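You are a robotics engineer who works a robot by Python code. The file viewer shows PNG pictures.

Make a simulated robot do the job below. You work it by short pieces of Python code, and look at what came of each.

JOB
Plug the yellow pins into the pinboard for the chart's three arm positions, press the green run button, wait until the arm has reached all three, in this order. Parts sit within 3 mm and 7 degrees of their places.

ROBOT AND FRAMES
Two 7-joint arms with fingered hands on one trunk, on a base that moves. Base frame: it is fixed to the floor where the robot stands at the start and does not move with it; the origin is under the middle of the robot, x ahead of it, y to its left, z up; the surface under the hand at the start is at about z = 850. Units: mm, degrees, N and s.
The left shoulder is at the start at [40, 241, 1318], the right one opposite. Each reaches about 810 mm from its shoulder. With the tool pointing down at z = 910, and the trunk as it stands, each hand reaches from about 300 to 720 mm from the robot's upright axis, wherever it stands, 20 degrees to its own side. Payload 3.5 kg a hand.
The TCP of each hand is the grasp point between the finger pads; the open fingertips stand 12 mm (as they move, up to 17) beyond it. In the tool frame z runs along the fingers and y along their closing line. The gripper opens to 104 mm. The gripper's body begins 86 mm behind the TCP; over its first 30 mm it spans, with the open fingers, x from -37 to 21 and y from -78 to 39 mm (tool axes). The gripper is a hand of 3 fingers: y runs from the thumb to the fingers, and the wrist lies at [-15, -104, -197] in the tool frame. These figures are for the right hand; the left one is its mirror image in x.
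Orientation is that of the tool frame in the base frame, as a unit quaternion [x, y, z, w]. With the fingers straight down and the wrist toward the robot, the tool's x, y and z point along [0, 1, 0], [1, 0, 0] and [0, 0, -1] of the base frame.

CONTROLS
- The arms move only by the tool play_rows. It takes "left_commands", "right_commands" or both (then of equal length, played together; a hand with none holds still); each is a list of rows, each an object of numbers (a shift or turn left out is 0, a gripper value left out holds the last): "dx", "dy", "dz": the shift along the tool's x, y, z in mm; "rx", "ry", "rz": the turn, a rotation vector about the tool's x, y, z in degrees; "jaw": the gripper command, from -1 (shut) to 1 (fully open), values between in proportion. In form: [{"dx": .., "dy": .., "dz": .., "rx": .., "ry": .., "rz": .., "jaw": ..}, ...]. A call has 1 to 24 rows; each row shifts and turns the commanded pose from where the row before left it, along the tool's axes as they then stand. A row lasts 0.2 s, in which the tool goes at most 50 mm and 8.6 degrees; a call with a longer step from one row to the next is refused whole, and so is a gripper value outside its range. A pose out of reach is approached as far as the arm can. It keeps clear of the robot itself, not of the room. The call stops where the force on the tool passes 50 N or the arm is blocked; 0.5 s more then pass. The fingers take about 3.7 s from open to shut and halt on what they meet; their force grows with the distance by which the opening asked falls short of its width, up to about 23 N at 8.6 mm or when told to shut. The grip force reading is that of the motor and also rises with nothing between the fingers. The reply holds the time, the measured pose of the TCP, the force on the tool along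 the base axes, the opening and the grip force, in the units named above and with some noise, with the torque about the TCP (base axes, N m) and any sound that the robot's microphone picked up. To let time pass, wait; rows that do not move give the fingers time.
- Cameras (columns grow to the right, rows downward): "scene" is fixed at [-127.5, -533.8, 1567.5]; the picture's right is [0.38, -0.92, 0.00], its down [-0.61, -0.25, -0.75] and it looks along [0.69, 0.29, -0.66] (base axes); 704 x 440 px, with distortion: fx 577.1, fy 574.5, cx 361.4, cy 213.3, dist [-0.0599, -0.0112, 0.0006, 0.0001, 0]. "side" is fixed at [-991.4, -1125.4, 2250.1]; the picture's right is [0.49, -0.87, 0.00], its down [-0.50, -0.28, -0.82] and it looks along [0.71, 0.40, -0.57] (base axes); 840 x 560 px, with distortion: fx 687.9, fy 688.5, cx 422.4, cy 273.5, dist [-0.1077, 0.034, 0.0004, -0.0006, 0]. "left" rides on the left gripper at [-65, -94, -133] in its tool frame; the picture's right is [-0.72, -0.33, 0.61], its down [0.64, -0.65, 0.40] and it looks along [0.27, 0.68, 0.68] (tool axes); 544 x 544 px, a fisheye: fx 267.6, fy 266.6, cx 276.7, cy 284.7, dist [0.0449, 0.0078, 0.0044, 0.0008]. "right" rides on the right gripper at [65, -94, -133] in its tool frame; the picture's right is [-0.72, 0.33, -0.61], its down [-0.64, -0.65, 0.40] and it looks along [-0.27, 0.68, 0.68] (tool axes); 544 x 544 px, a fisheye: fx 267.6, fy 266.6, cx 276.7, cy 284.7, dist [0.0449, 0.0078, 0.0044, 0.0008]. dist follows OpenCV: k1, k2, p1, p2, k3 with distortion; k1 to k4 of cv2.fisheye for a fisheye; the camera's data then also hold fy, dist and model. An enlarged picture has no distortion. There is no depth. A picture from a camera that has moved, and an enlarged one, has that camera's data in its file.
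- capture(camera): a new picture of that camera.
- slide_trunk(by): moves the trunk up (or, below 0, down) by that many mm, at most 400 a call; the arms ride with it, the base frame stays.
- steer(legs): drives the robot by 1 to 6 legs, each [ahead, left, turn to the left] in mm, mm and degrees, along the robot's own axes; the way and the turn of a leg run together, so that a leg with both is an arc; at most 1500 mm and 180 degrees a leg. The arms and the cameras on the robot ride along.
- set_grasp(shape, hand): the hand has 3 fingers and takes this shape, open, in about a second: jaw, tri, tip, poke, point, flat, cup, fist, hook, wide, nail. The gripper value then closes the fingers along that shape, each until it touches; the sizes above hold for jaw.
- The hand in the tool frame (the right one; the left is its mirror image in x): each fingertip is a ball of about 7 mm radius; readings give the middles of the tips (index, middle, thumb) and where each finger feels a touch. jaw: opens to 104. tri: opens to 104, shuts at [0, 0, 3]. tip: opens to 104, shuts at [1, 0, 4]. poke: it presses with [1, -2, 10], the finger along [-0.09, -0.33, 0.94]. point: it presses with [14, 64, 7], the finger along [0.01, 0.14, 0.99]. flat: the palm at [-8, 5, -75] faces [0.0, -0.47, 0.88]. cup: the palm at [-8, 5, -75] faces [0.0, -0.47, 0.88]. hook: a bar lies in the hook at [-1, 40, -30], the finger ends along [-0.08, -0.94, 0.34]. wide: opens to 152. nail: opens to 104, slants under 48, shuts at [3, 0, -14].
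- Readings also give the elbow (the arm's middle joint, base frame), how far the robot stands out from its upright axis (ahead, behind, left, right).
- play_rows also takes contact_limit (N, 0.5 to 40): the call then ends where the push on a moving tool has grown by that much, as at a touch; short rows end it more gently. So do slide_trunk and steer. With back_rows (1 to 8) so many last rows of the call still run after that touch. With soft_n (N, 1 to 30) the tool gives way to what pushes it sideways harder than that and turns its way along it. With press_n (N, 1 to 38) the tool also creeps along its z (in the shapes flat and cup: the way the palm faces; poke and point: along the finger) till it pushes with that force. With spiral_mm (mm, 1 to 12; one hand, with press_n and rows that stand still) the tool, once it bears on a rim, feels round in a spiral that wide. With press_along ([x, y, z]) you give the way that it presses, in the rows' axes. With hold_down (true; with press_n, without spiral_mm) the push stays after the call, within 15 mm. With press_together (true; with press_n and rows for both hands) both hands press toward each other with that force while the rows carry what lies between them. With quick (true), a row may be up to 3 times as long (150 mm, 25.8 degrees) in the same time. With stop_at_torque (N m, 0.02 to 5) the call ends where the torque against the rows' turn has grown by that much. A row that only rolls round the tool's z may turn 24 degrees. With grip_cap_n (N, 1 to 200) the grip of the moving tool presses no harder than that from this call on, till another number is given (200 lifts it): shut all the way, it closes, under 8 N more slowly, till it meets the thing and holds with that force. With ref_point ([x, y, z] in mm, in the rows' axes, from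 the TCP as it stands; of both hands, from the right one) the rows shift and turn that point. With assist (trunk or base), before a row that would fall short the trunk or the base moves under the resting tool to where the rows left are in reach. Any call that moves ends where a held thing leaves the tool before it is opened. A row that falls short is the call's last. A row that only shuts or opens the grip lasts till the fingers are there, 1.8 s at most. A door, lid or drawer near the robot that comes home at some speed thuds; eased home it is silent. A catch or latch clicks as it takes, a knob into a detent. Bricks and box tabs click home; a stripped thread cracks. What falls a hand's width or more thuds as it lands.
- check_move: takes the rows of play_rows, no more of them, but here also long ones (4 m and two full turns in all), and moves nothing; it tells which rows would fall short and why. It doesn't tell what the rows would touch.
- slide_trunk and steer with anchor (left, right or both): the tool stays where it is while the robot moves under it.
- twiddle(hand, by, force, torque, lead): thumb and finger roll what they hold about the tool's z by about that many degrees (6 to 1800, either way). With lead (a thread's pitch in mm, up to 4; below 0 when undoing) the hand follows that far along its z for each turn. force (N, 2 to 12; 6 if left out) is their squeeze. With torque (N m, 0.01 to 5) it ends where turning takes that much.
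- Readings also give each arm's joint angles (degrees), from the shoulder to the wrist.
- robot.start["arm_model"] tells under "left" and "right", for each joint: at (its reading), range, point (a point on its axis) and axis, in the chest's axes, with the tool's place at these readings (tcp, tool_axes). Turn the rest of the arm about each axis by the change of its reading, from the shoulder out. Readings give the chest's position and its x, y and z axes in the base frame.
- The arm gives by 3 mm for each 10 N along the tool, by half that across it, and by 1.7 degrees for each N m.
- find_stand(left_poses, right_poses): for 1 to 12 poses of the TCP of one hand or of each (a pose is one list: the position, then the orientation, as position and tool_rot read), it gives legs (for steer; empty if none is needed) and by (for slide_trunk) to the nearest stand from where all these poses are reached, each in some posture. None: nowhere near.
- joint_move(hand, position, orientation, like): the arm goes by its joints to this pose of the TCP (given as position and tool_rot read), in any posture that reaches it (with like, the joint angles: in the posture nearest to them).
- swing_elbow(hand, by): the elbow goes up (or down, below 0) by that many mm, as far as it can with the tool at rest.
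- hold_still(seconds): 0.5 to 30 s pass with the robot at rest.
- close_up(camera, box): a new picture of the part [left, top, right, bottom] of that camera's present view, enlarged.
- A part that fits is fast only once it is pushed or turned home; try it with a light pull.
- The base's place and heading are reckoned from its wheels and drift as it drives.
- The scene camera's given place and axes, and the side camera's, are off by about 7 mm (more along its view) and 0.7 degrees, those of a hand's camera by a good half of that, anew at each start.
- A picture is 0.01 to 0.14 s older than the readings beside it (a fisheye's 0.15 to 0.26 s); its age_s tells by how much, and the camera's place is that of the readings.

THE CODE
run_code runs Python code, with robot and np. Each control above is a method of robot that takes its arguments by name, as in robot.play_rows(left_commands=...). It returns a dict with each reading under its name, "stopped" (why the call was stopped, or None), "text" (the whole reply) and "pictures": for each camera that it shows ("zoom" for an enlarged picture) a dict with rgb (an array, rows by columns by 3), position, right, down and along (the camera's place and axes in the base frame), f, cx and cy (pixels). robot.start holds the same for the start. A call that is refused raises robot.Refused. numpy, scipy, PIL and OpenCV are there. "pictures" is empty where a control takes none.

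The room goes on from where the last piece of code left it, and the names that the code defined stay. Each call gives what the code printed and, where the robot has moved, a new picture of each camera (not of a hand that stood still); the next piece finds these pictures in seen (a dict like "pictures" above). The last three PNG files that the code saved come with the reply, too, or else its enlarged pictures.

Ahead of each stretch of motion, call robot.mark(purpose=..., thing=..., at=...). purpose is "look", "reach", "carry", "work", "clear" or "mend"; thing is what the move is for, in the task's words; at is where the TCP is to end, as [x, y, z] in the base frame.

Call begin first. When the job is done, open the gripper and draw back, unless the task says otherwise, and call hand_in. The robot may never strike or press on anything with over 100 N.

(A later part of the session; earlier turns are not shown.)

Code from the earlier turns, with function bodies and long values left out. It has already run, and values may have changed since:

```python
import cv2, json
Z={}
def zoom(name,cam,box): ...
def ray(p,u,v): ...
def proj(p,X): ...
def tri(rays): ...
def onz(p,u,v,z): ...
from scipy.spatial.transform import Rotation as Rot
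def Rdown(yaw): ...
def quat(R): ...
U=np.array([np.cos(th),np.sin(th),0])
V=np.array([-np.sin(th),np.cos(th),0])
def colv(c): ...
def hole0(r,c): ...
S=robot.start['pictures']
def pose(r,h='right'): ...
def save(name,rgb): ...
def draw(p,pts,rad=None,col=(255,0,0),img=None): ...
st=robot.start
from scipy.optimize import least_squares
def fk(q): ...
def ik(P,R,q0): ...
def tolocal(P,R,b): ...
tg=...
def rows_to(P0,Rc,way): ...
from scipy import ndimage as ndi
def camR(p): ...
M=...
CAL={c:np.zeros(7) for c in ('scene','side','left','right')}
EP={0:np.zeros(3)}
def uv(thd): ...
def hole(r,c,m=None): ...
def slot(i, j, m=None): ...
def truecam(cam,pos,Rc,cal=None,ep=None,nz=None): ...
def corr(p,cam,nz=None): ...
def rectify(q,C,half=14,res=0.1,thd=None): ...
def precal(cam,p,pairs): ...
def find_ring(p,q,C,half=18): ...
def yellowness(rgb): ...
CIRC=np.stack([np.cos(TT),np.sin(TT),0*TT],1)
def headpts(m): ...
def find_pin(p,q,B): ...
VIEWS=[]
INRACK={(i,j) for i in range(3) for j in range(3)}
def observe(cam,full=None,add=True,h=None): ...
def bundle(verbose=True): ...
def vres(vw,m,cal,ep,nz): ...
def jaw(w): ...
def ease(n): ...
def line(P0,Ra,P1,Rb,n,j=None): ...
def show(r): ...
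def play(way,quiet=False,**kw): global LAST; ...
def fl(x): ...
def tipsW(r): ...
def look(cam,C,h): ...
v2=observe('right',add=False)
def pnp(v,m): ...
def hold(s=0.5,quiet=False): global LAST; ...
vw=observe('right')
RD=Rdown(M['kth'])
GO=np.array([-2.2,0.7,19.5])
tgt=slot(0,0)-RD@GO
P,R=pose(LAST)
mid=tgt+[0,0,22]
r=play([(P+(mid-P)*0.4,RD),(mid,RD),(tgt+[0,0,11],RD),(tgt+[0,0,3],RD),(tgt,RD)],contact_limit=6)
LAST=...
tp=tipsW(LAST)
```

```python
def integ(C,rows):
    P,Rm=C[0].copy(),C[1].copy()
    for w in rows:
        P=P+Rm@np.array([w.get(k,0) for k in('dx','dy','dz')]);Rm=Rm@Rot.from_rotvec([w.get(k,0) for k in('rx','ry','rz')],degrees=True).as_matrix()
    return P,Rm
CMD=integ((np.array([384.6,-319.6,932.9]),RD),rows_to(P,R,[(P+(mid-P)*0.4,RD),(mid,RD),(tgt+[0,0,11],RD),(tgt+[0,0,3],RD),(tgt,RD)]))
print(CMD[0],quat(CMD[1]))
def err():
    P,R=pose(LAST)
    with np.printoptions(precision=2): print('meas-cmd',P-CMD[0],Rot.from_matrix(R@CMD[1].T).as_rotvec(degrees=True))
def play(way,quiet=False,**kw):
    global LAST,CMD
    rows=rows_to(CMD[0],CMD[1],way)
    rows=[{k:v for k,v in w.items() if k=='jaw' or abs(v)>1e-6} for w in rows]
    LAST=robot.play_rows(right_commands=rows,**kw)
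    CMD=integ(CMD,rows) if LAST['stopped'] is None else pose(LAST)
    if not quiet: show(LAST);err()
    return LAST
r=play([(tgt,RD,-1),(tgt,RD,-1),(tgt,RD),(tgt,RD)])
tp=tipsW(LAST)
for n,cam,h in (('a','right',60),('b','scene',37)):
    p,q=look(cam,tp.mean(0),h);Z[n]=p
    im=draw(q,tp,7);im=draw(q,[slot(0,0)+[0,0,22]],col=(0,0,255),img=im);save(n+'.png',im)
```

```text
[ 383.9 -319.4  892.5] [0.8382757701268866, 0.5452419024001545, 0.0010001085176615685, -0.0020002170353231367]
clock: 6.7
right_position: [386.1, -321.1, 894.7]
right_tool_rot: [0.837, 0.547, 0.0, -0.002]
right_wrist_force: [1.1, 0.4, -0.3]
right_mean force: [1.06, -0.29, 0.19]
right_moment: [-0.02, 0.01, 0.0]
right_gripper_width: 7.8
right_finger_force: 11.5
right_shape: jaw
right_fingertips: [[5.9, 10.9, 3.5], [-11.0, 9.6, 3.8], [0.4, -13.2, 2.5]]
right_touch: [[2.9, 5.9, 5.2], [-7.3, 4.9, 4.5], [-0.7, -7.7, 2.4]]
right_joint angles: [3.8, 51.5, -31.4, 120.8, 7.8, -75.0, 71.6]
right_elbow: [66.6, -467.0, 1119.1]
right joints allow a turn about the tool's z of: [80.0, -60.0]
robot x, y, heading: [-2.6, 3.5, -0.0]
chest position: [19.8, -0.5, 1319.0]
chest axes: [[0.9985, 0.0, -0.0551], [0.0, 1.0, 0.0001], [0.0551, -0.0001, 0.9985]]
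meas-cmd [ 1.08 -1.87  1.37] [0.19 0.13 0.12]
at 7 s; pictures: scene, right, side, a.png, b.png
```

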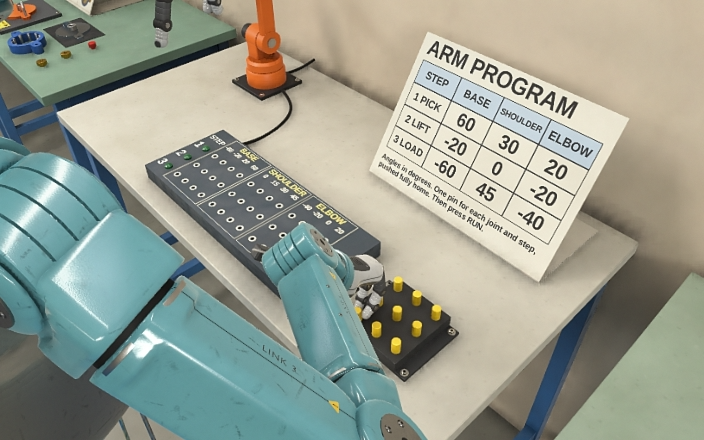

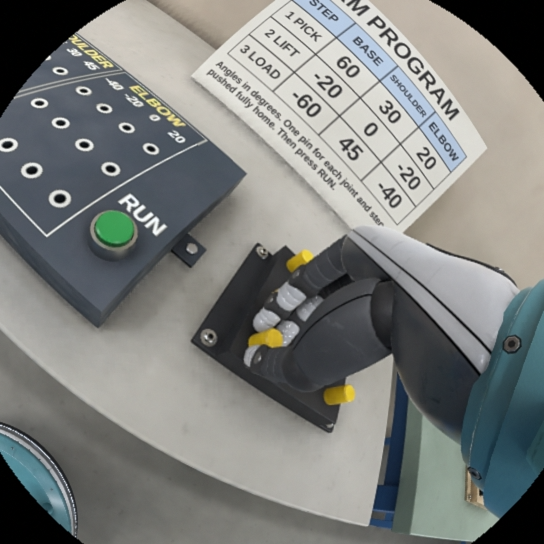

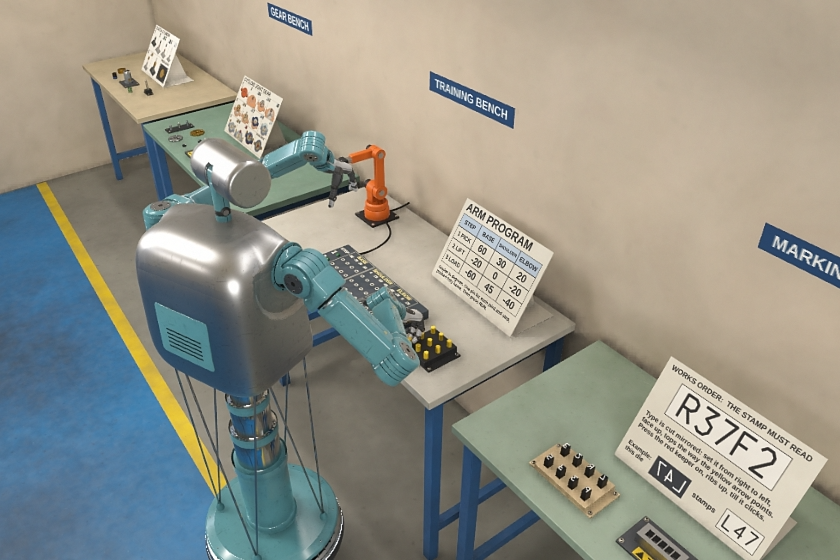

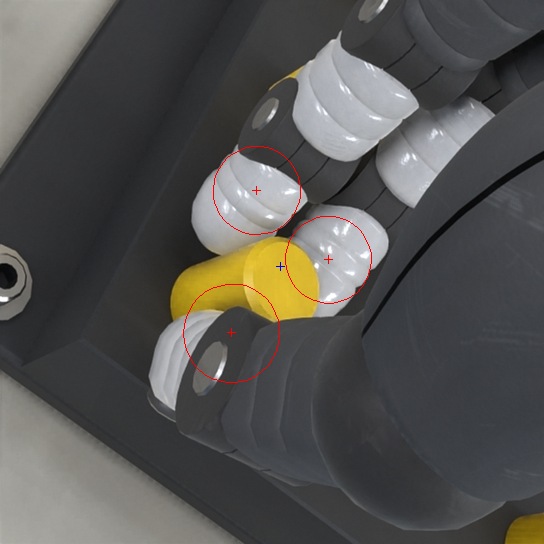

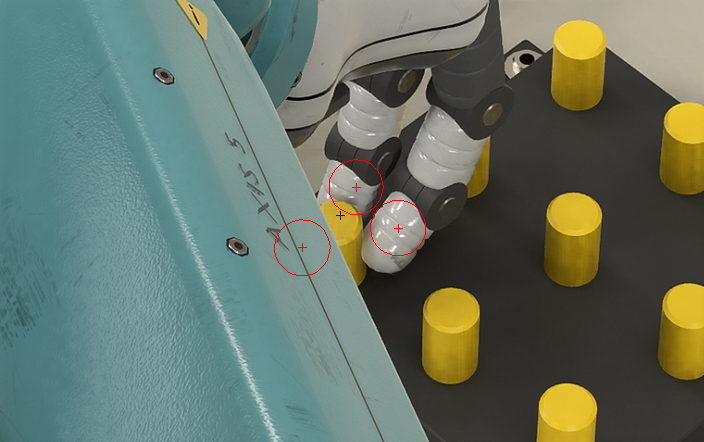

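```python
# nominal camera mount in the tool frame
P0_,R0_=np.array(st['right_position']),None
def mount_from(r,p):
    P,R=pose(r);return R.T@(p['position']-P),R.T@camR(p)
ms=[mount_from(st,S['right']),mount_from(LAST,seen['right'])]
with np.printoptions(precision=4): print(ms)
MP=np.mean([m[0] for m in ms],0);MR=Rot.from_matrix([m[1] for m in ms]).mean().as_matrix()
def vis_pose(v,prior=(1.5,0.25)):
    f=lambda x: np.r_[vres(v,M,CAL['right'],EP[v['ep']],x),x[:3]/prior[0],x[3:]/prior[1]]
    s=least_squares(f,np.zeros(6),loss='soft_l1',f_scale=2.);v['nz']=s.x
    pos,Rc=truecam('right',v['pos'],v['R'],np.zeros(7),EP[v['ep']],s.x)
    Rt=Rc@MR.T;return pos-Rt@MP,Rt
def circ(r):
    t=np.array(r['right_touch'],float);s=least_squares(lambda x:np.linalg.norm(t[:,:2]-x[:2],axis=1)-x[2],[0,0,7.]);return s.x
v=observe('right',add=False)
Pv,Rv=vis_pose(v);P,R=pose(LAST)
with np.printoptions(precision=2):
    print(v['nz'],Pv,P,CMD[0],Rot.from_matrix(Rv@RD.T).as_rotvec(degrees=True))
    print('pin bottom in tool',Rv.T@(slot(0,0)-Pv),'touch circle',circ(LAST))
    p,rr,_=fk(LAST['right_joint angles']);print('fk',np.array(LAST['chest position'])+np.array(LAST['chest axes']).T@p, np.array(LAST['chest position'])+np.array(LAST['chest axes']).T@_[3])
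```

```text
[(array([  64.8,  -93.4, -133. ]), array([[-0.7185, -0.6421, -0.2674],
       [ 0.3274, -0.6514,  0.6844],
       [-0.6137,  0.4042,  0.6783]])), (array([  64.3694,  -95.1359, -133.2416]), array([[-0.7204, -0.6398, -0.2677],
       [ 0.3266, -0.6535,  0.6829],
       [-0.6119,  0.4045,  0.6797]]))]
right holes 11 pins 1 plugged 0 zooms 4
[ 0.47  0.24 -1.78 -0.13 -0.04  0.01] [ 385.68 -320.91  893.18] [ 386.1 -321.1  894.7] [ 385.02 -319.23  893.33] [0.13 0.09 0.07]
pin bottom in tool [-0.95 -0.53 19.35] touch circle [-1.65 -0.17  7.59]
fk [ 384.54 -320.55  893.29] [  66.55 -467.71 1118.7 ]
at 7 s; pictures: 101_zoom.png, 102_zoom.png, 103_zoom.png
```

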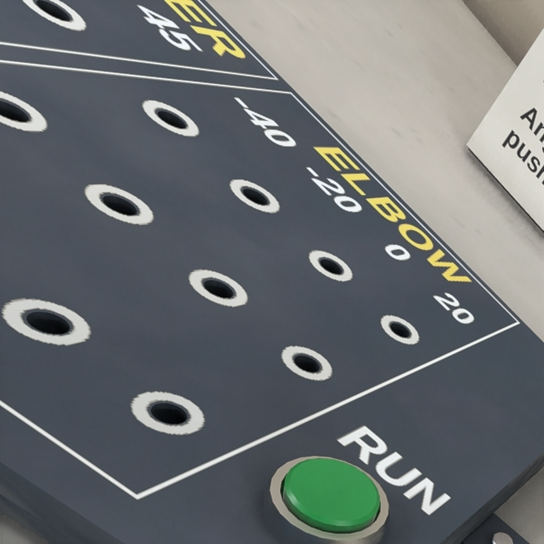

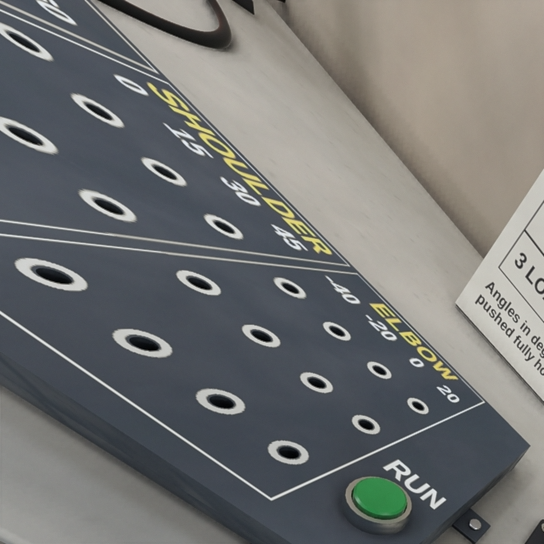

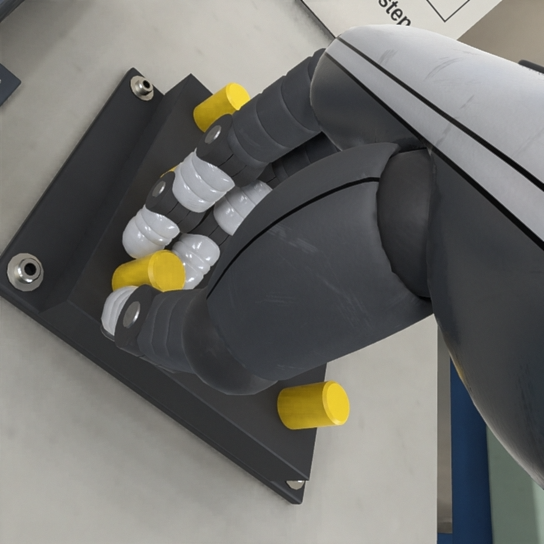

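```python
MP=np.array([65.,-94,-133])
v_grasp1=v;VIEWS.append(v)
print(Rv.T@(slot(0,0)-vis_pose(v)[0]))
INRACK.discard((0,0))
robot.mark(purpose='carry',thing='yellow pin to step 1 BASE 60',at=fl(hole(1,3)+[0,0,19.5]))
C0=CMD[0].copy()
r=play([(C0+[0,0,h],RD) for h in (3,9,18,30,46,61,70,70,70)])
P,R=pose(LAST)
for n,cam,h in (('a','right',60),('b','scene',37),('c','side',37)):
    p,q=look(cam,P-[0,0,20],h);Z[n]=p
    save(n+'.png',draw(q,[P+R@np.array([-.55,-.25,z]) for z in(-2.6,19.45,39.45)]))
```

```text
[-0.5 -0.3 19.5]
clock: 8.6
right_position: [385.5, -319.0, 964.8]
right_tool_rot: [0.837, 0.547, 0.0, -0.002]
right_wrist_force: [-0.4, -0.1, 0.1]
right_mean force: [-0.2, -0.09, 0.45]
right_moment: [0.01, 0.0, 0.01]
right_gripper_width: 5.2
right_finger_force: 15.9
right_shape: jaw
right_fingertips: [[5.5, 7.0, 3.4], [-11.5, 8.0, 4.3], [0.6, -11.5, 2.5]]
right_touch: [[3.0, 4.3, 4.1], [-7.7, 4.8, 3.6], [0.2, -5.6, 2.6]]
right_joint angles: [8.4, 56.3, -27.4, 130.9, 16.9, -85.4, 70.9]
right_elbow: [81.1, -483.4, 1143.4]
right joints allow a turn about the tool's z of: [30.0, -250.0]
robot x, y, heading: [-2.6, 3.5, -0.0]
chest position: [20.0, 0.8, 1318.3]
chest axes: [[0.9985, 0.0, -0.0552], [0.0, 1.0, 0.0], [0.0552, 0.0, 0.9985]]
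meas-cmd [0.48 0.23 1.47] [0.19 0.13 0.12]
at 9 s; pictures: scene, right, side, a.png, b.png, c.png
```

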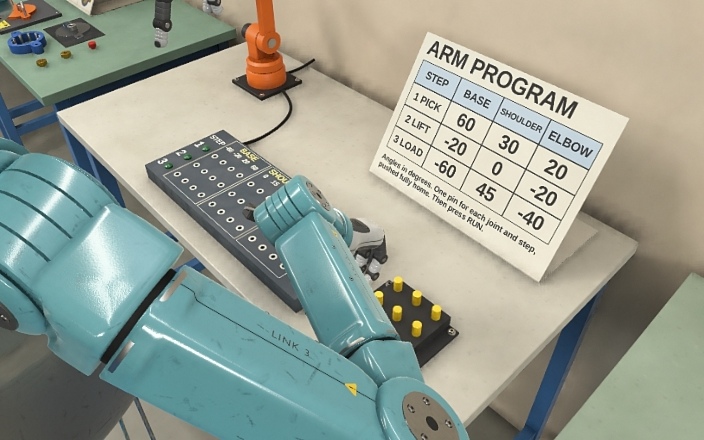

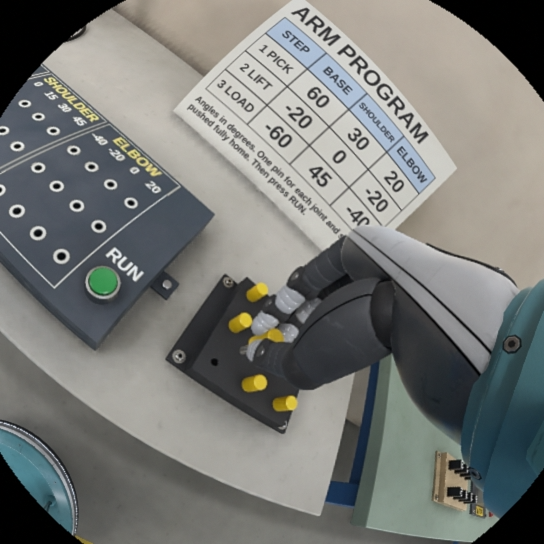

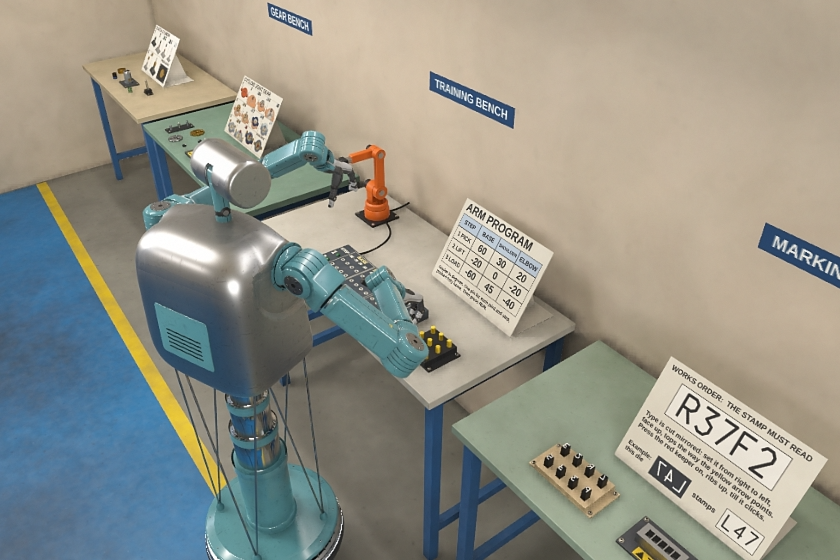

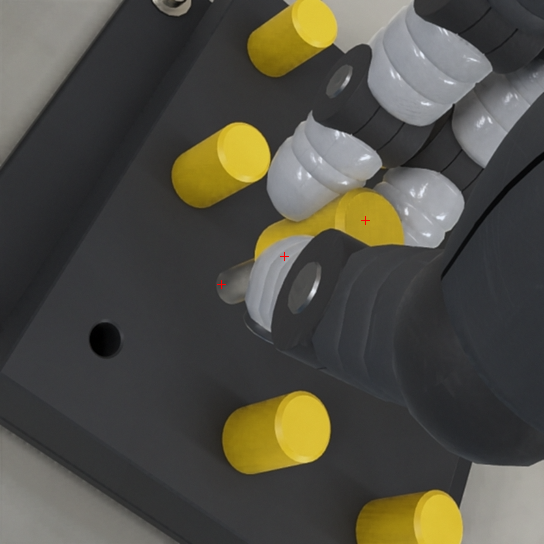

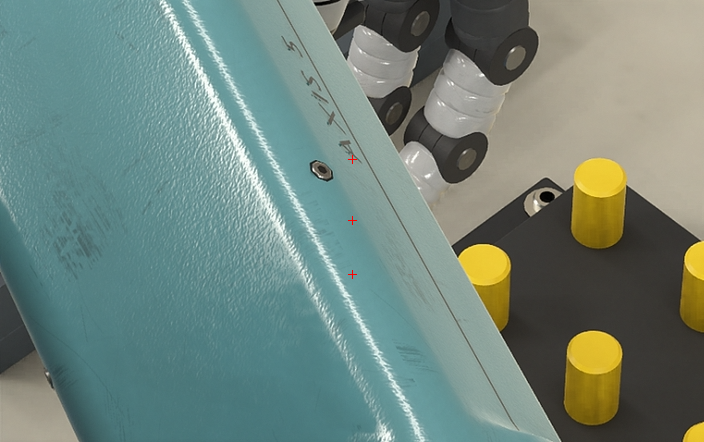

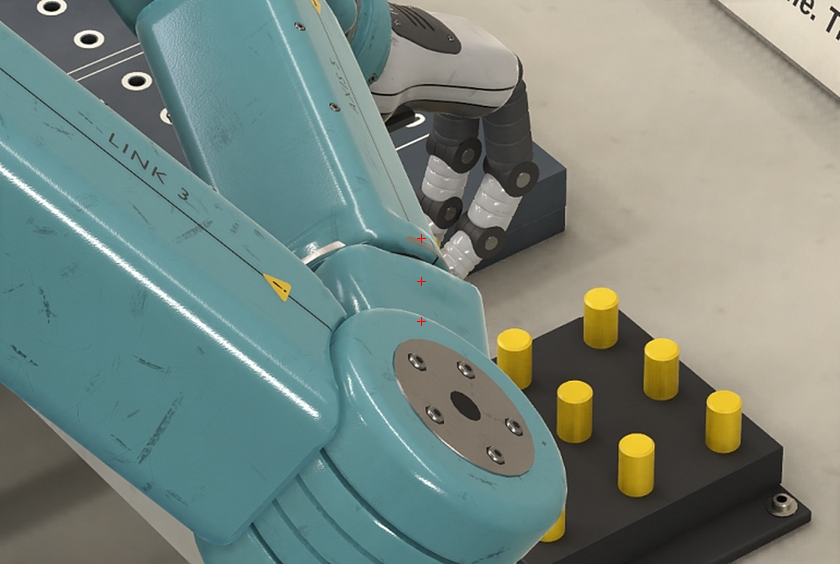

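```python
v=observe('right');print(v['p'].keys())
src_bundle=bundle
def bundle(verbose=True):
    mk=list(M);cams=list(CAL);eps=[e for e in EP if e];hv=[v for v in VIEWS if v['cam'] in('left','right')]
    x0=np.r_[[M[k] for k in mk],np.concatenate([CAL[c] for c in cams]),np.concatenate([EP[e] for e in eps]+[[]]),np.concatenate([v.get('nz',np.zeros(6)) for v in hv])]
    def un(x):
        m=dict(zip(mk,x));i=len(mk);cal={};ep={0:np.zeros(3)};nz={}
        for c in cams: cal[c]=x[i:i+7];i+=7
        for e in eps: ep[e]=x[i:i+3];i+=3
        for v in hv: nz[id(v)]=x[i:i+6];i+=6
        return m,cal,ep,nz
    def f(x):
        m,cal,ep,nz=un(x);o=[vres(v,m,cal[v['cam']],ep[v['ep']],nz.get(id(v))) for v in VIEWS]
        for c in cams: o.append(cal[c]/(np.array([4,4,7,.45,.45,.45,.5]) if c in('scene','side') else np.array([2.3,2.3,3.5,.25,.25,.25,.4])))
        for e in eps: o.append(ep[e]/np.array([10,10,1.]))
        for v in hv: o.append(nz[id(v)]/np.array([.7,.7,.7,.12,.12,.12]))
        o.append([(m['pc']-1)/0.5,(m['cp']-30)/0.04,(m['rp']-44)/0.06])
        return np.concatenate(o)
    s=least_squares(f,x0,loss='soft_l1',f_scale=2.,x_scale='jac',max_nfev=30)
    m,cal,ep,nz=un(s.x);M.update({k:float(v) for k,v in m.items()});CAL.update({c:cal[c].copy() for c in cal});EP.update(ep)
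    for v in hv: v['nz']=nz[id(v)].copy()
    sd=np.sqrt(np.diag(np.linalg.pinv(s.jac.T@s.jac)));ms,cs,es,_=un(sd)
    if verbose:
        print(' '.join(f'{k}={M[k]:.2f}({ms[k]:.2f})' for k in mk))
        with np.printoptions(precision=2):
            for c in cams: print(c,CAL[c],cs[c])
            for e in eps: print('ep',EP[e],es[e])
            for v in VIEWS:
                r=vres(v,M,CAL[v['cam']],EP[v['ep']],v.get('nz'));n=3*len(v['h'])
                print(v['cam'],v['ep'],'rms holes %.3f pins %.3f'%(0.12*np.sqrt(np.mean(r[:n]**2)*1.5) if n else 0,0.5*np.sqrt(np.mean(r[n:]**2)) if len(r)>n else 0),v.get('nz',''))
bundle()
for (bu,bv,hd,dz) in [(30,250,0,0),(20,280,0,0),(0,280,0,0)]:
    b=list((bu*U+bv*V)[:2])+[hd,dz]
    up=np.array([0,0,50.])
    seq=[tg[6]+up,tg[6],tg[1]+up,tg[1],tg[8]+up,tg[8],tg[0]+up,tg[5],tg[2]+up,tg[7]]
    r=robot.check_move(right_commands=rows_to(*CMD,[tolocal(p,RD,b) for p in seq]))
    print((bu,bv,hd,dz),np.array(b),r['text'].split('\n')[0])
```

```text
right holes 14 pins 4 plugged 0 zooms 4
dict_keys([(0, 1), (0, 2), (1, 0), (2, 0)])
bx=432.53(1.49) by=-169.49(1.35) bz=883.85(1.93) bth=-23.85(0.11) rp=43.97(0.04) cp=30.01(0.03) gap=7.87(0.05) kx=408.93(1.45) ky=-376.21(1.34) kz=875.60(1.94) kth=-23.82(0.12) kp=43.95(0.06) kq=39.96(0.06) pr=7.22(0.04) ph=22.06(0.48) pc=0.97(0.47)
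scene [ 5.44 -8.13 -6.22  0.15  0.06 -0.07 -0.04] [1.71 1.64 3.02 0.04 0.09 0.08 0.28]
side [ 1.86  2.25 -2.53  0.12  0.35 -0.2   0.08] [3.13 1.95 5.67 0.03 0.09 0.08 0.26]
left [ 0.12  0.11  1.38  0.2   0.04 -0.16  0.14] [1.53 1.55 2.   0.15 0.12 0.14 0.15]
right [-1.76  0.25 -0.77 -0.16  0.38  0.08  0.2 ] [1.59 1.36 1.78 0.1  0.09 0.09 0.14]
scene 0 rms holes 0.060 pins 0.148 
side 0 rms holes 0.080 pins 0.191 
left 0 rms holes 0.068 pins 0.000 [ 0.03  0.01 -0.05 -0.04 -0.03 -0.01]
right 0 rms holes 0.056 pins 0.123 [ 0.02  0.22 -0.17 -0.02  0.03 -0.06]
right 0 rms holes 0.046 pins 0.124 [ 0.07 -0.1   0.97  0.01 -0.02 -0.01]
right 0 rms holes 0.043 pins 0.258 [ 0.57  0.   -0.75 -0.08 -0.01  0.  ]
right 0 rms holes 0.046 pins 0.164 [-0.87  0.04 -0.05  0.01 -0.01  0.01]
(30, 250, 0, 0) [129.1 216.2   0.    0. ] every row is in reach
(20, 280, 0, 0) [132.2 247.7   0.    0. ] every row is in reach
(0, 280, 0, 0) [113.9 255.8   0.    0. ] every row is in reach
at 9 s; pictures: scene, side, 114_zoom.png, 115_zoom.png, 116_zoom.png
```

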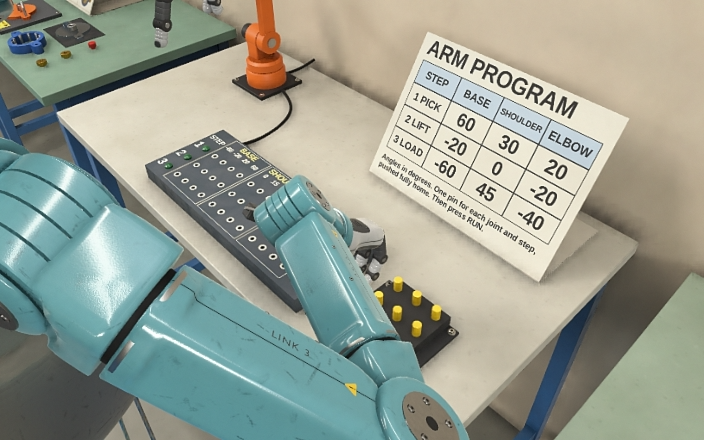

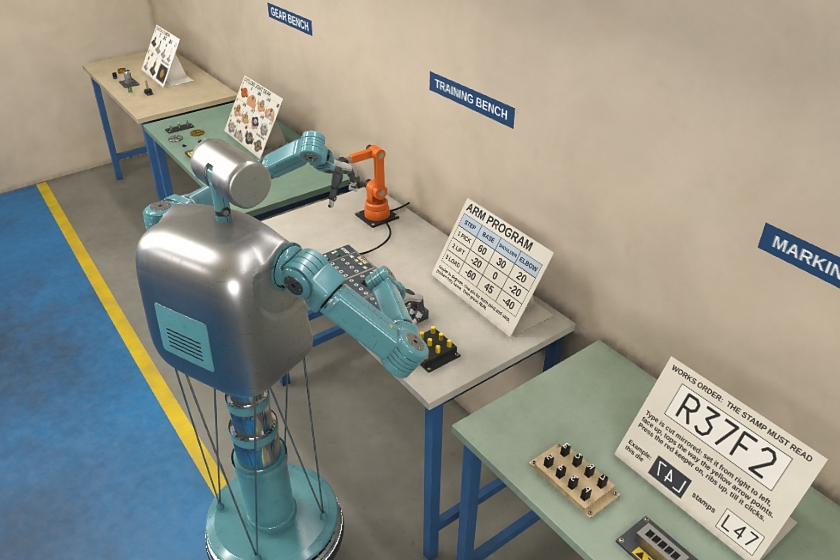

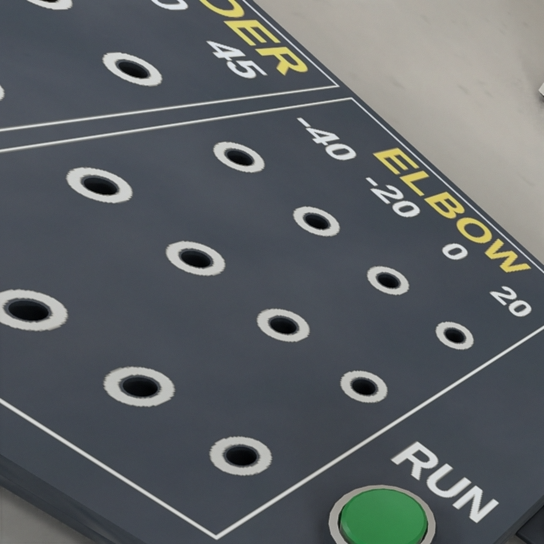

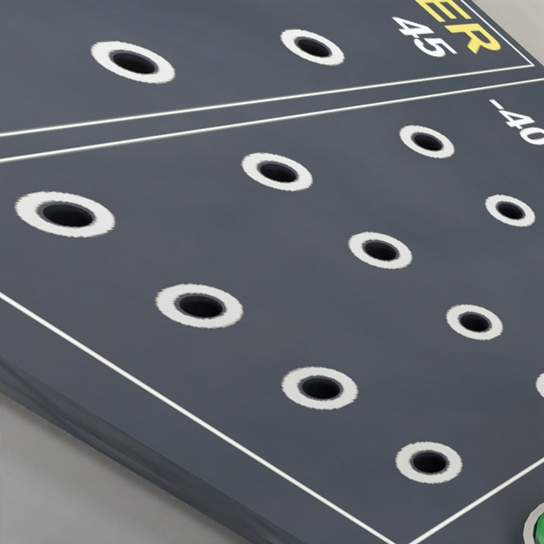

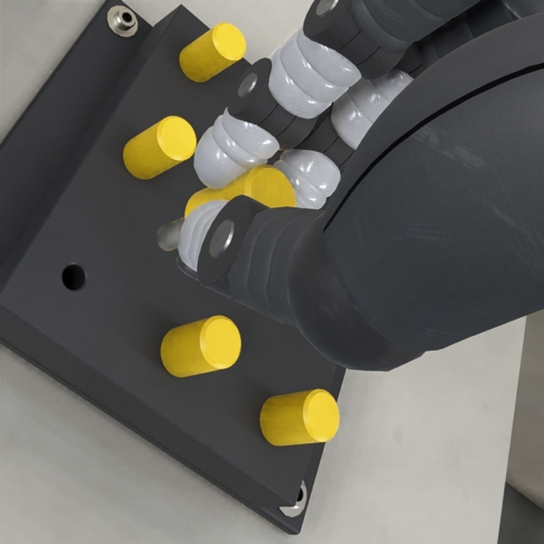

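```python
b0=np.array(LAST['robot x, y, heading'])
robot.mark(purpose='carry',thing='yellow pin to step 1 BASE 60',at=fl(hole(1,3)+[0,0,19.5]))
LAST=robot.steer(legs=[[125,245,0]]);show(LAST)
b1=np.array(LAST['robot x, y, heading'])
Rz=Rot.from_euler('z',b1[2]-b0[2],degrees=True).as_matrix()
CMD=(Rz@(CMD[0]-np.r_[b0[:2],0])+np.r_[b1[:2],0],Rz@CMD[1]);err()
EPOCH=1;EP[1]=np.zeros(3)
```

```text
clock: 11.1
right_position: [502.1, -74.4, 964.1]
right_tool_rot: [0.838, 0.545, 0.0, 0.001]
right_wrist_force: [-0.1, 0.0, -0.6]
right_moment: [0.01, 0.03, -0.01]
right_gripper_width: 5.2
right_finger_force: 16.0
right_shape: jaw
right_fingertips: [[6.1, 6.0, 3.3], [-11.5, 8.0, 4.3], [1.3, -12.3, 2.1]]
right_touch: [[2.4, 4.7, 4.9], [-8.3, 4.0, 4.0], [-0.2, -6.9, 1.8]]
right_joint angles: [8.4, 56.1, -27.7, 131.0, 16.2, -85.7, 70.9]
right_elbow: [197.0, -237.4, 1141.9]
robot x, y, heading: [118.7, 246.5, 0.0]
chest position: [138.8, 245.3, 1318.5]
chest axes: [[0.9985, -0.0027, -0.0551], [0.0027, 1.0, 0.0003], [0.0551, -0.0004, 0.9985]]
meas-cmd [-4.22  1.83  0.77] [-0.1  -0.06 -0.13]
at 11 s; pictures: scene, right, left, side
```

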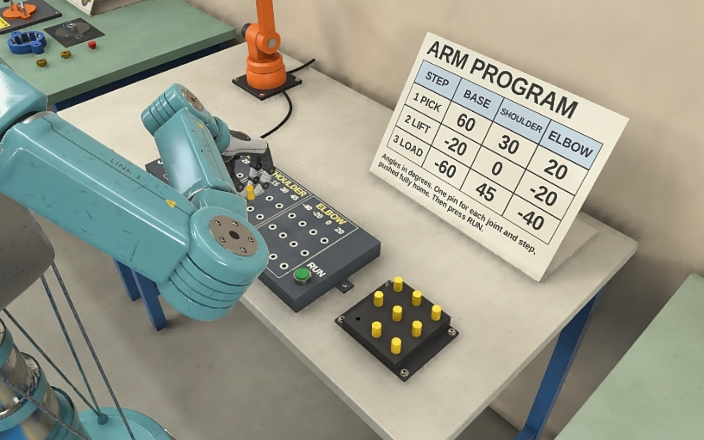

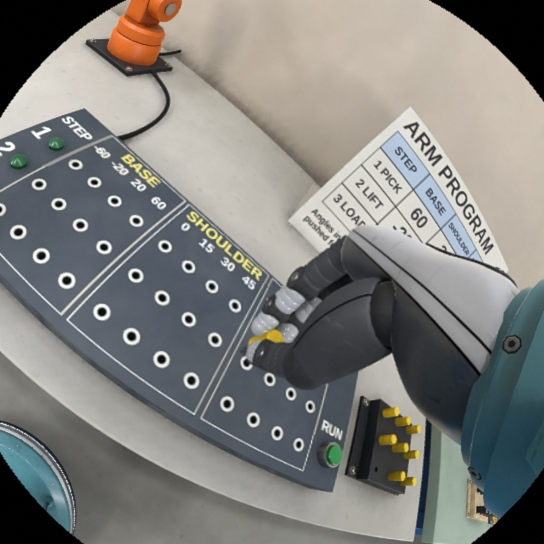

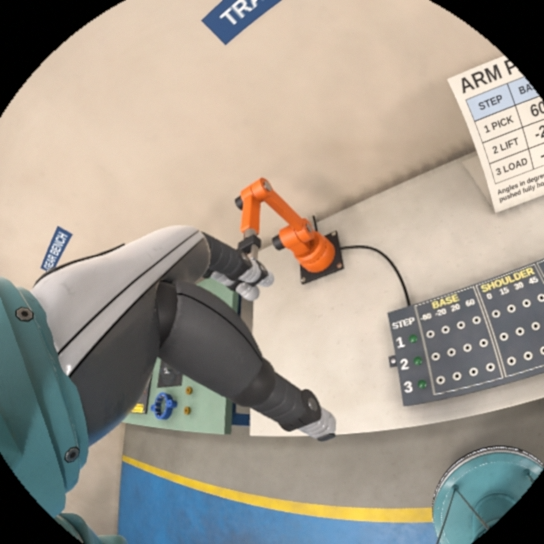

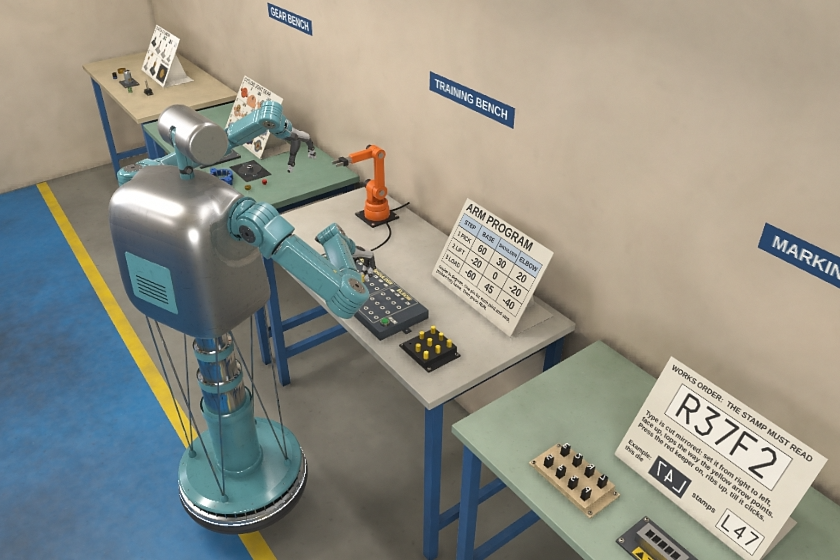

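```python
hold(0.5);err()
v=observe('right');observe('left')
bundle()
def tool_of(v):
    pos,Rc=truecam('right',v['pos'],v['R'],np.zeros(7),EP[v['ep']],v['nz']);Rt=Rc@MR.T;return pos-Rt@MP,Rt
Pg,Rg=tool_of(v_grasp1);G1=Rg.T@(slot(0,0)-Pg);print('G1',G1)
Pv,Rv=tool_of(v);print(Pv)
for n,cam,h in (('a','right',45),('b','scene',37),('c','side',37)):
    p,q=look(cam,Pv-[0,0,20],h);Z[n]=p
    if cam=='right': q=corr(p,cam,v['nz'])
    save(n+'.png',draw(q,[Pv+Rv@(G1+[0,0,z]) for z in(-22,0,16)]))
```

```text
clock: 11.6
right_position: [502.4, -74.0, 964.1]
right_tool_rot: [0.838, 0.545, 0.0, 0.001]
right_wrist_force: [0.2, 0.4, 1.2]
right_mean force: [0.0, 0.09, -0.26]
right_moment: [0.03, 0.0, 0.0]
right_gripper_width: 5.2
right_finger_force: 16.1
right_shape: jaw
right_fingertips: [[6.1, 6.0, 3.3], [-11.5, 8.0, 4.3], [1.3, -12.3, 2.1]]
right_touch: [[3.1, 4.6, 3.8], [-7.6, 3.8, 4.2], [0.0, -6.6, 1.9]]
right_joint angles: [8.4, 56.1, -27.7, 131.0, 16.2, -85.7, 70.9]
right_elbow: [197.0, -237.4, 1141.9]
robot x, y, heading: [118.8, 246.8, 0.0]
chest position: [139.1, 245.8, 1318.5]
chest axes: [[0.9985, -0.0027, -0.0552], [0.0027, 1.0, 0.0001], [0.0552, -0.0002, 0.9985]]
meas-cmd [-3.92  2.23  0.77] [-0.1  -0.06 -0.13]
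right holes 30 pins 3 plugged 0 zooms 8
left holes 20 pins 0 plugged 0 zooms 2
bx=432.45(1.47) by=-169.52(1.33) bz=883.92(1.90) bth=-23.85(0.11) rp=43.98(0.04) cp=30.01(0.03) gap=7.89(0.04) kx=408.79(1.42) ky=-376.30(1.32) kz=875.76(1.91) kth=-23.82(0.12) kp=43.95(0.06) kq=39.96(0.06) pr=7.22(0.04) ph=21.77(0.37) pc=0.76(0.38)
scene [ 5.47 -8.1  -6.81  0.15  0.06 -0.07  0.  ] [1.7  1.62 2.96 0.04 0.09 0.08 0.27]
side [ 1.82  2.27 -2.79  0.12  0.35 -0.2   0.08] [3.13 1.92 5.63 0.03 0.09 0.08 0.26]
left [ 0.27  0.44  1.2   0.23  0.06 -0.19  0.07] [1.49 1.49 1.94 0.13 0.11 0.12 0.11]
right [-1.6   0.14 -0.8  -0.18  0.39  0.07  0.12] [1.55 1.34 1.74 0.09 0.08 0.09 0.11]
ep [2.36 2.34 0.09] [1.01 1.01 0.1 ]
scene 0 rms holes 0.059 pins 0.153 
side 0 rms holes 0.080 pins 0.199 
left 0 rms holes 0.068 pins 0.000 [ 0.22  0.15 -0.09 -0.02 -0.05 -0.01]
right 0 rms holes 0.058 pins 0.116 [ 0.03  0.15 -0.26 -0.01  0.04 -0.06]
right 0 rms holes 0.048 pins 0.125 [-0.02 -0.12  0.92  0.02 -0.01 -0.01]
right 0 rms holes 0.044 pins 0.242 [ 0.47 -0.01 -0.84 -0.07 -0.    0.  ]
right 0 rms holes 0.047 pins 0.152 [-0.94  0.   -0.13  0.02 -0.01  0.01]
right 1 rms holes 0.064 pins 0.265 [ 0.24  0.14  0.28 -0.04 -0.01 -0.02]
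left 1 rms holes 0.068 pins 0.000 [-0.22 -0.13  0.02 -0.03  0.01  0.01]
G1 [-0.9 -0.1 18.3]
[506.8 -72.8 964.1]
at 12 s; pictures: scene, side, a.png, b.png, c.png
```

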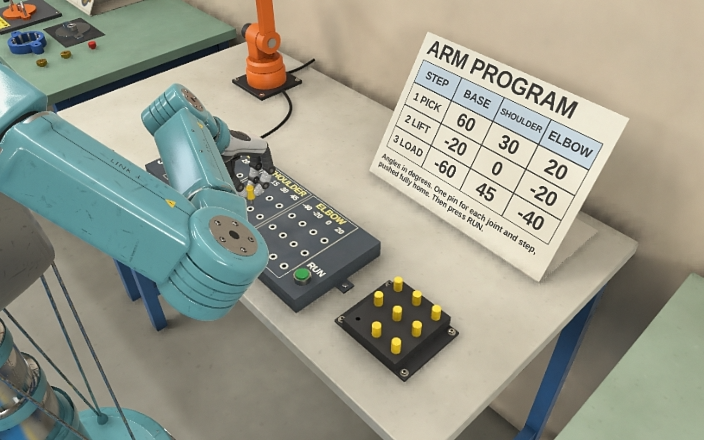

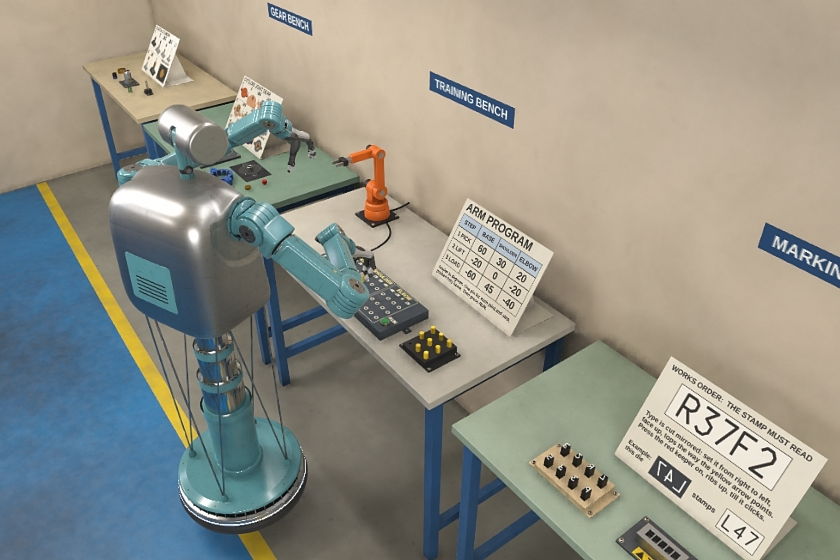

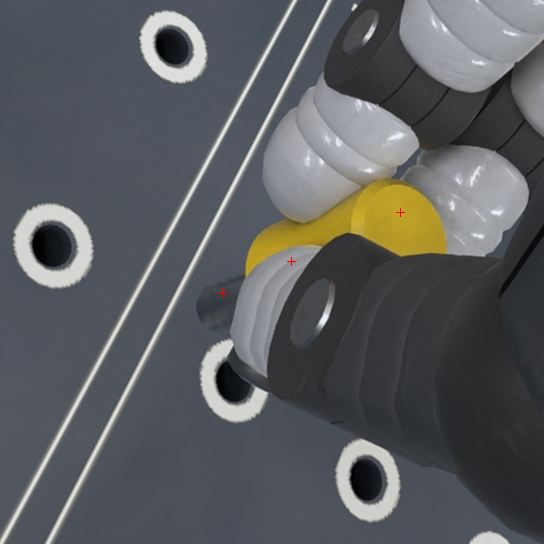

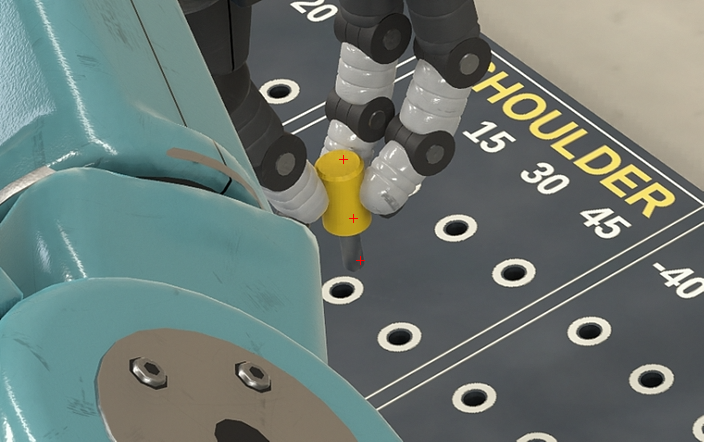

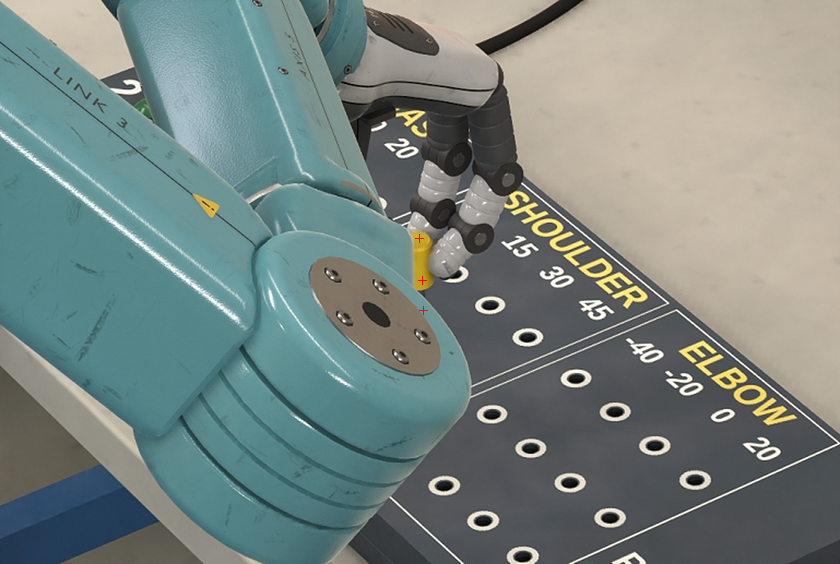

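```python
qa=corr(Z['a'],'right',v['nz']);qb=corr(Z['b'],'scene')
with np.printoptions(precision=2):
    for a,b in(((403,226),(339,164)),((218,306),(352,262))):
        X,e=tri([ray(qa,*a),ray(qb,*b)]);print(Rv.T@(X-Pv),e)
PIN=dict(hr=7.1,hh=22.,ch=0.9,sr=3.0,sl=16.)
def pin_frame(x,Pt,Rt):
    # x: head-bottom xyz in tool, slopes (deg) of axis toward tool x and y
    a=np.array([np.tan(np.radians(x[3])),np.tan(np.radians(x[4])),1.]);a/=np.linalg.norm(a)
    e1=np.cross([0,1,0],a);e1/=np.linalg.norm(e1);e2=np.cross(a,e1)
    return Pt+Rt@x[:3],Rt@np.array([e1,e2,a]).T
def pin_parts():
    p=PIN
    return dict(head=np.vstack([CIRC*p['hr'],CIRC*p['hr']-[0,0,p['hh']-p['ch']],CIRC*(p['hr']-p['ch'])-[0,0,p['hh']]]),
                top=CIRC*(p['hr']-p['ch'])-[0,0,p['hh']],
                shank=np.vstack([CIRC*p['sr'],CIRC*p['sr']+[0,0,p['sl']]]))
def hullpoly(q,X):
    w=proj(q,X);idx=cv2.convexHull(w.astype(np.float32),returnPoints=False)[:,0];return w[idx]
def sdist(poly,pts):
    e=np.roll(poly,-1,0)-poly;L=np.linalg.norm(e,axis=1);k=L>1e-6;poly=poly[k];e=e[k]/L[k,None]
    n=np.stack([e[:,1],-e[:,0]],1)
    if np.mean(np.sum((poly-poly.mean(0))*n,1))<0:n=-n
    return (pts@n.T-np.sum(poly*n,1)).max(1)
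def overlay(q,x,Pt,Rt,scale=2,size=130,gamma=0.7):
    O,A=pin_frame(np.array(x,float),Pt,Rt);c=proj(q,O-3*A[:,2])[0];x0,y0=np.round(c-size).astype(int)
    Mx=np.array([[scale,0,-x0*scale],[0,scale,-y0*scale]],float)
    im=cv2.warpAffine((255*(q['rgb']/255.)**gamma).astype(np.uint8),Mx,(int(2*size*scale),)*2,flags=cv2.INTER_CUBIC)
    for k,X in pin_parts().items():
        poly=(hullpoly(q,O+X@A.T)-[x0,y0])*scale
        cl=np.vstack([poly,poly[:1]]);s=np.r_[0,np.cumsum(np.linalg.norm(np.diff(cl,axis=0),axis=1))]
        for t in np.arange(0,s[-1],7): cv2.circle(im,(int(round(np.interp(t,s,cl[:,0]))),int(round(np.interp(t,s,cl[:,1])))),1,(255,0,0),-1)
    return im
def ycontour(q,c):
    y=ndi.gaussian_filter(yellowness(q['rgb']),0.6);y3=cv2.resize(y,None,fx=3,fy=3,interpolation=cv2.INTER_LINEAR)
    cs,_=cv2.findContours((y3>0.42).astype(np.uint8),cv2.RETR_EXTERNAL,cv2.CHAIN_APPROX_NONE)
    cs=[(k[:,0]+0.5)/3-0.5 for k in cs if len(k)>60]
    if not cs: return np.zeros((0,2))
    k=min(cs,key=lambda k:np.linalg.norm(k.mean(0)-c));return k[::max(1,len(k)//150)]
def fit_pin(qs,Pt,Rt,x0,sig=(2,2,1.0,4,4)):
    x0=np.array(x0,float);x=x0.copy();parts=pin_parts();O,A=pin_frame(x,Pt,Rt)
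    data=[]
    for q in qs:
        mm=((O-q['position'])@q['along'])/q['f'];pts=ycontour(q,proj(q,O-11*A[:,2])[0])
        if len(pts):
            d=sdist(hullpoly(q,O+parts['head']@A.T),pts)*mm;pts=pts[d<4]
        data.append((q,mm,pts))
    for sc in(1.0,0.5,0.25,0.12):
        def f(x):
            O,A=pin_frame(x,Pt,Rt);o=[]
            for q,mm,pts in data:
                if not len(pts):continue
                d=sdist(hullpoly(q,O+parts['head']@A.T),pts)*mm/sc
                o.append(np.where(d>0,d/(1+d*d/9)**0.25,d/np.sqrt(1+d*d))*0.5)
            return np.concatenate(o+[(x-x0)/np.array(sig)])
        s=least_squares(f,x,diff_step=None);x=s.x
    O,A=pin_frame(x,Pt,Rt)
    inl=[round(float(np.mean(np.abs(sdist(hullpoly(q,O+parts['head']@A.T),pts)*mm)<0.25)),2) if len(pts) else 0 for q,mm,pts in data]
    return x,np.sqrt(np.diag(np.linalg.inv(s.jac.T@s.jac))),inl
x,sd,inl=fit_pin([qa,qb],Pv,Rv,[-1.3,-1.6,18.3,0,-1])
with np.printoptions(precision=2): print(x,sd,inl);print(fit_pin([qa],Pv,Rv,[-1.3,-1.6,18.3,0,-1]))
save('a.png',np.hstack([overlay(qa,x,Pv,Rv,2,150),overlay(qb,x,Pv,Rv,4,75)]))
```

```text
[-1.71 -1.91 -3.76] [0.41936939250967015, 0.4193693925096408]
[-0.85 -2.74 33.32] [0.1287634147718041, 0.1287634147716229]
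[-2.02 -2.4  17.62  0.44  1.65] [0.07 0.1  0.08 0.37 0.36] [0.39, 0.35]
(array([-2.38, -1.88, 18.5 ,  0.26,  1.73]), array([0.34, 0.54, 0.87, 0.71, 0.98]), [0.42])
at 12 s; pictures: a.png
```

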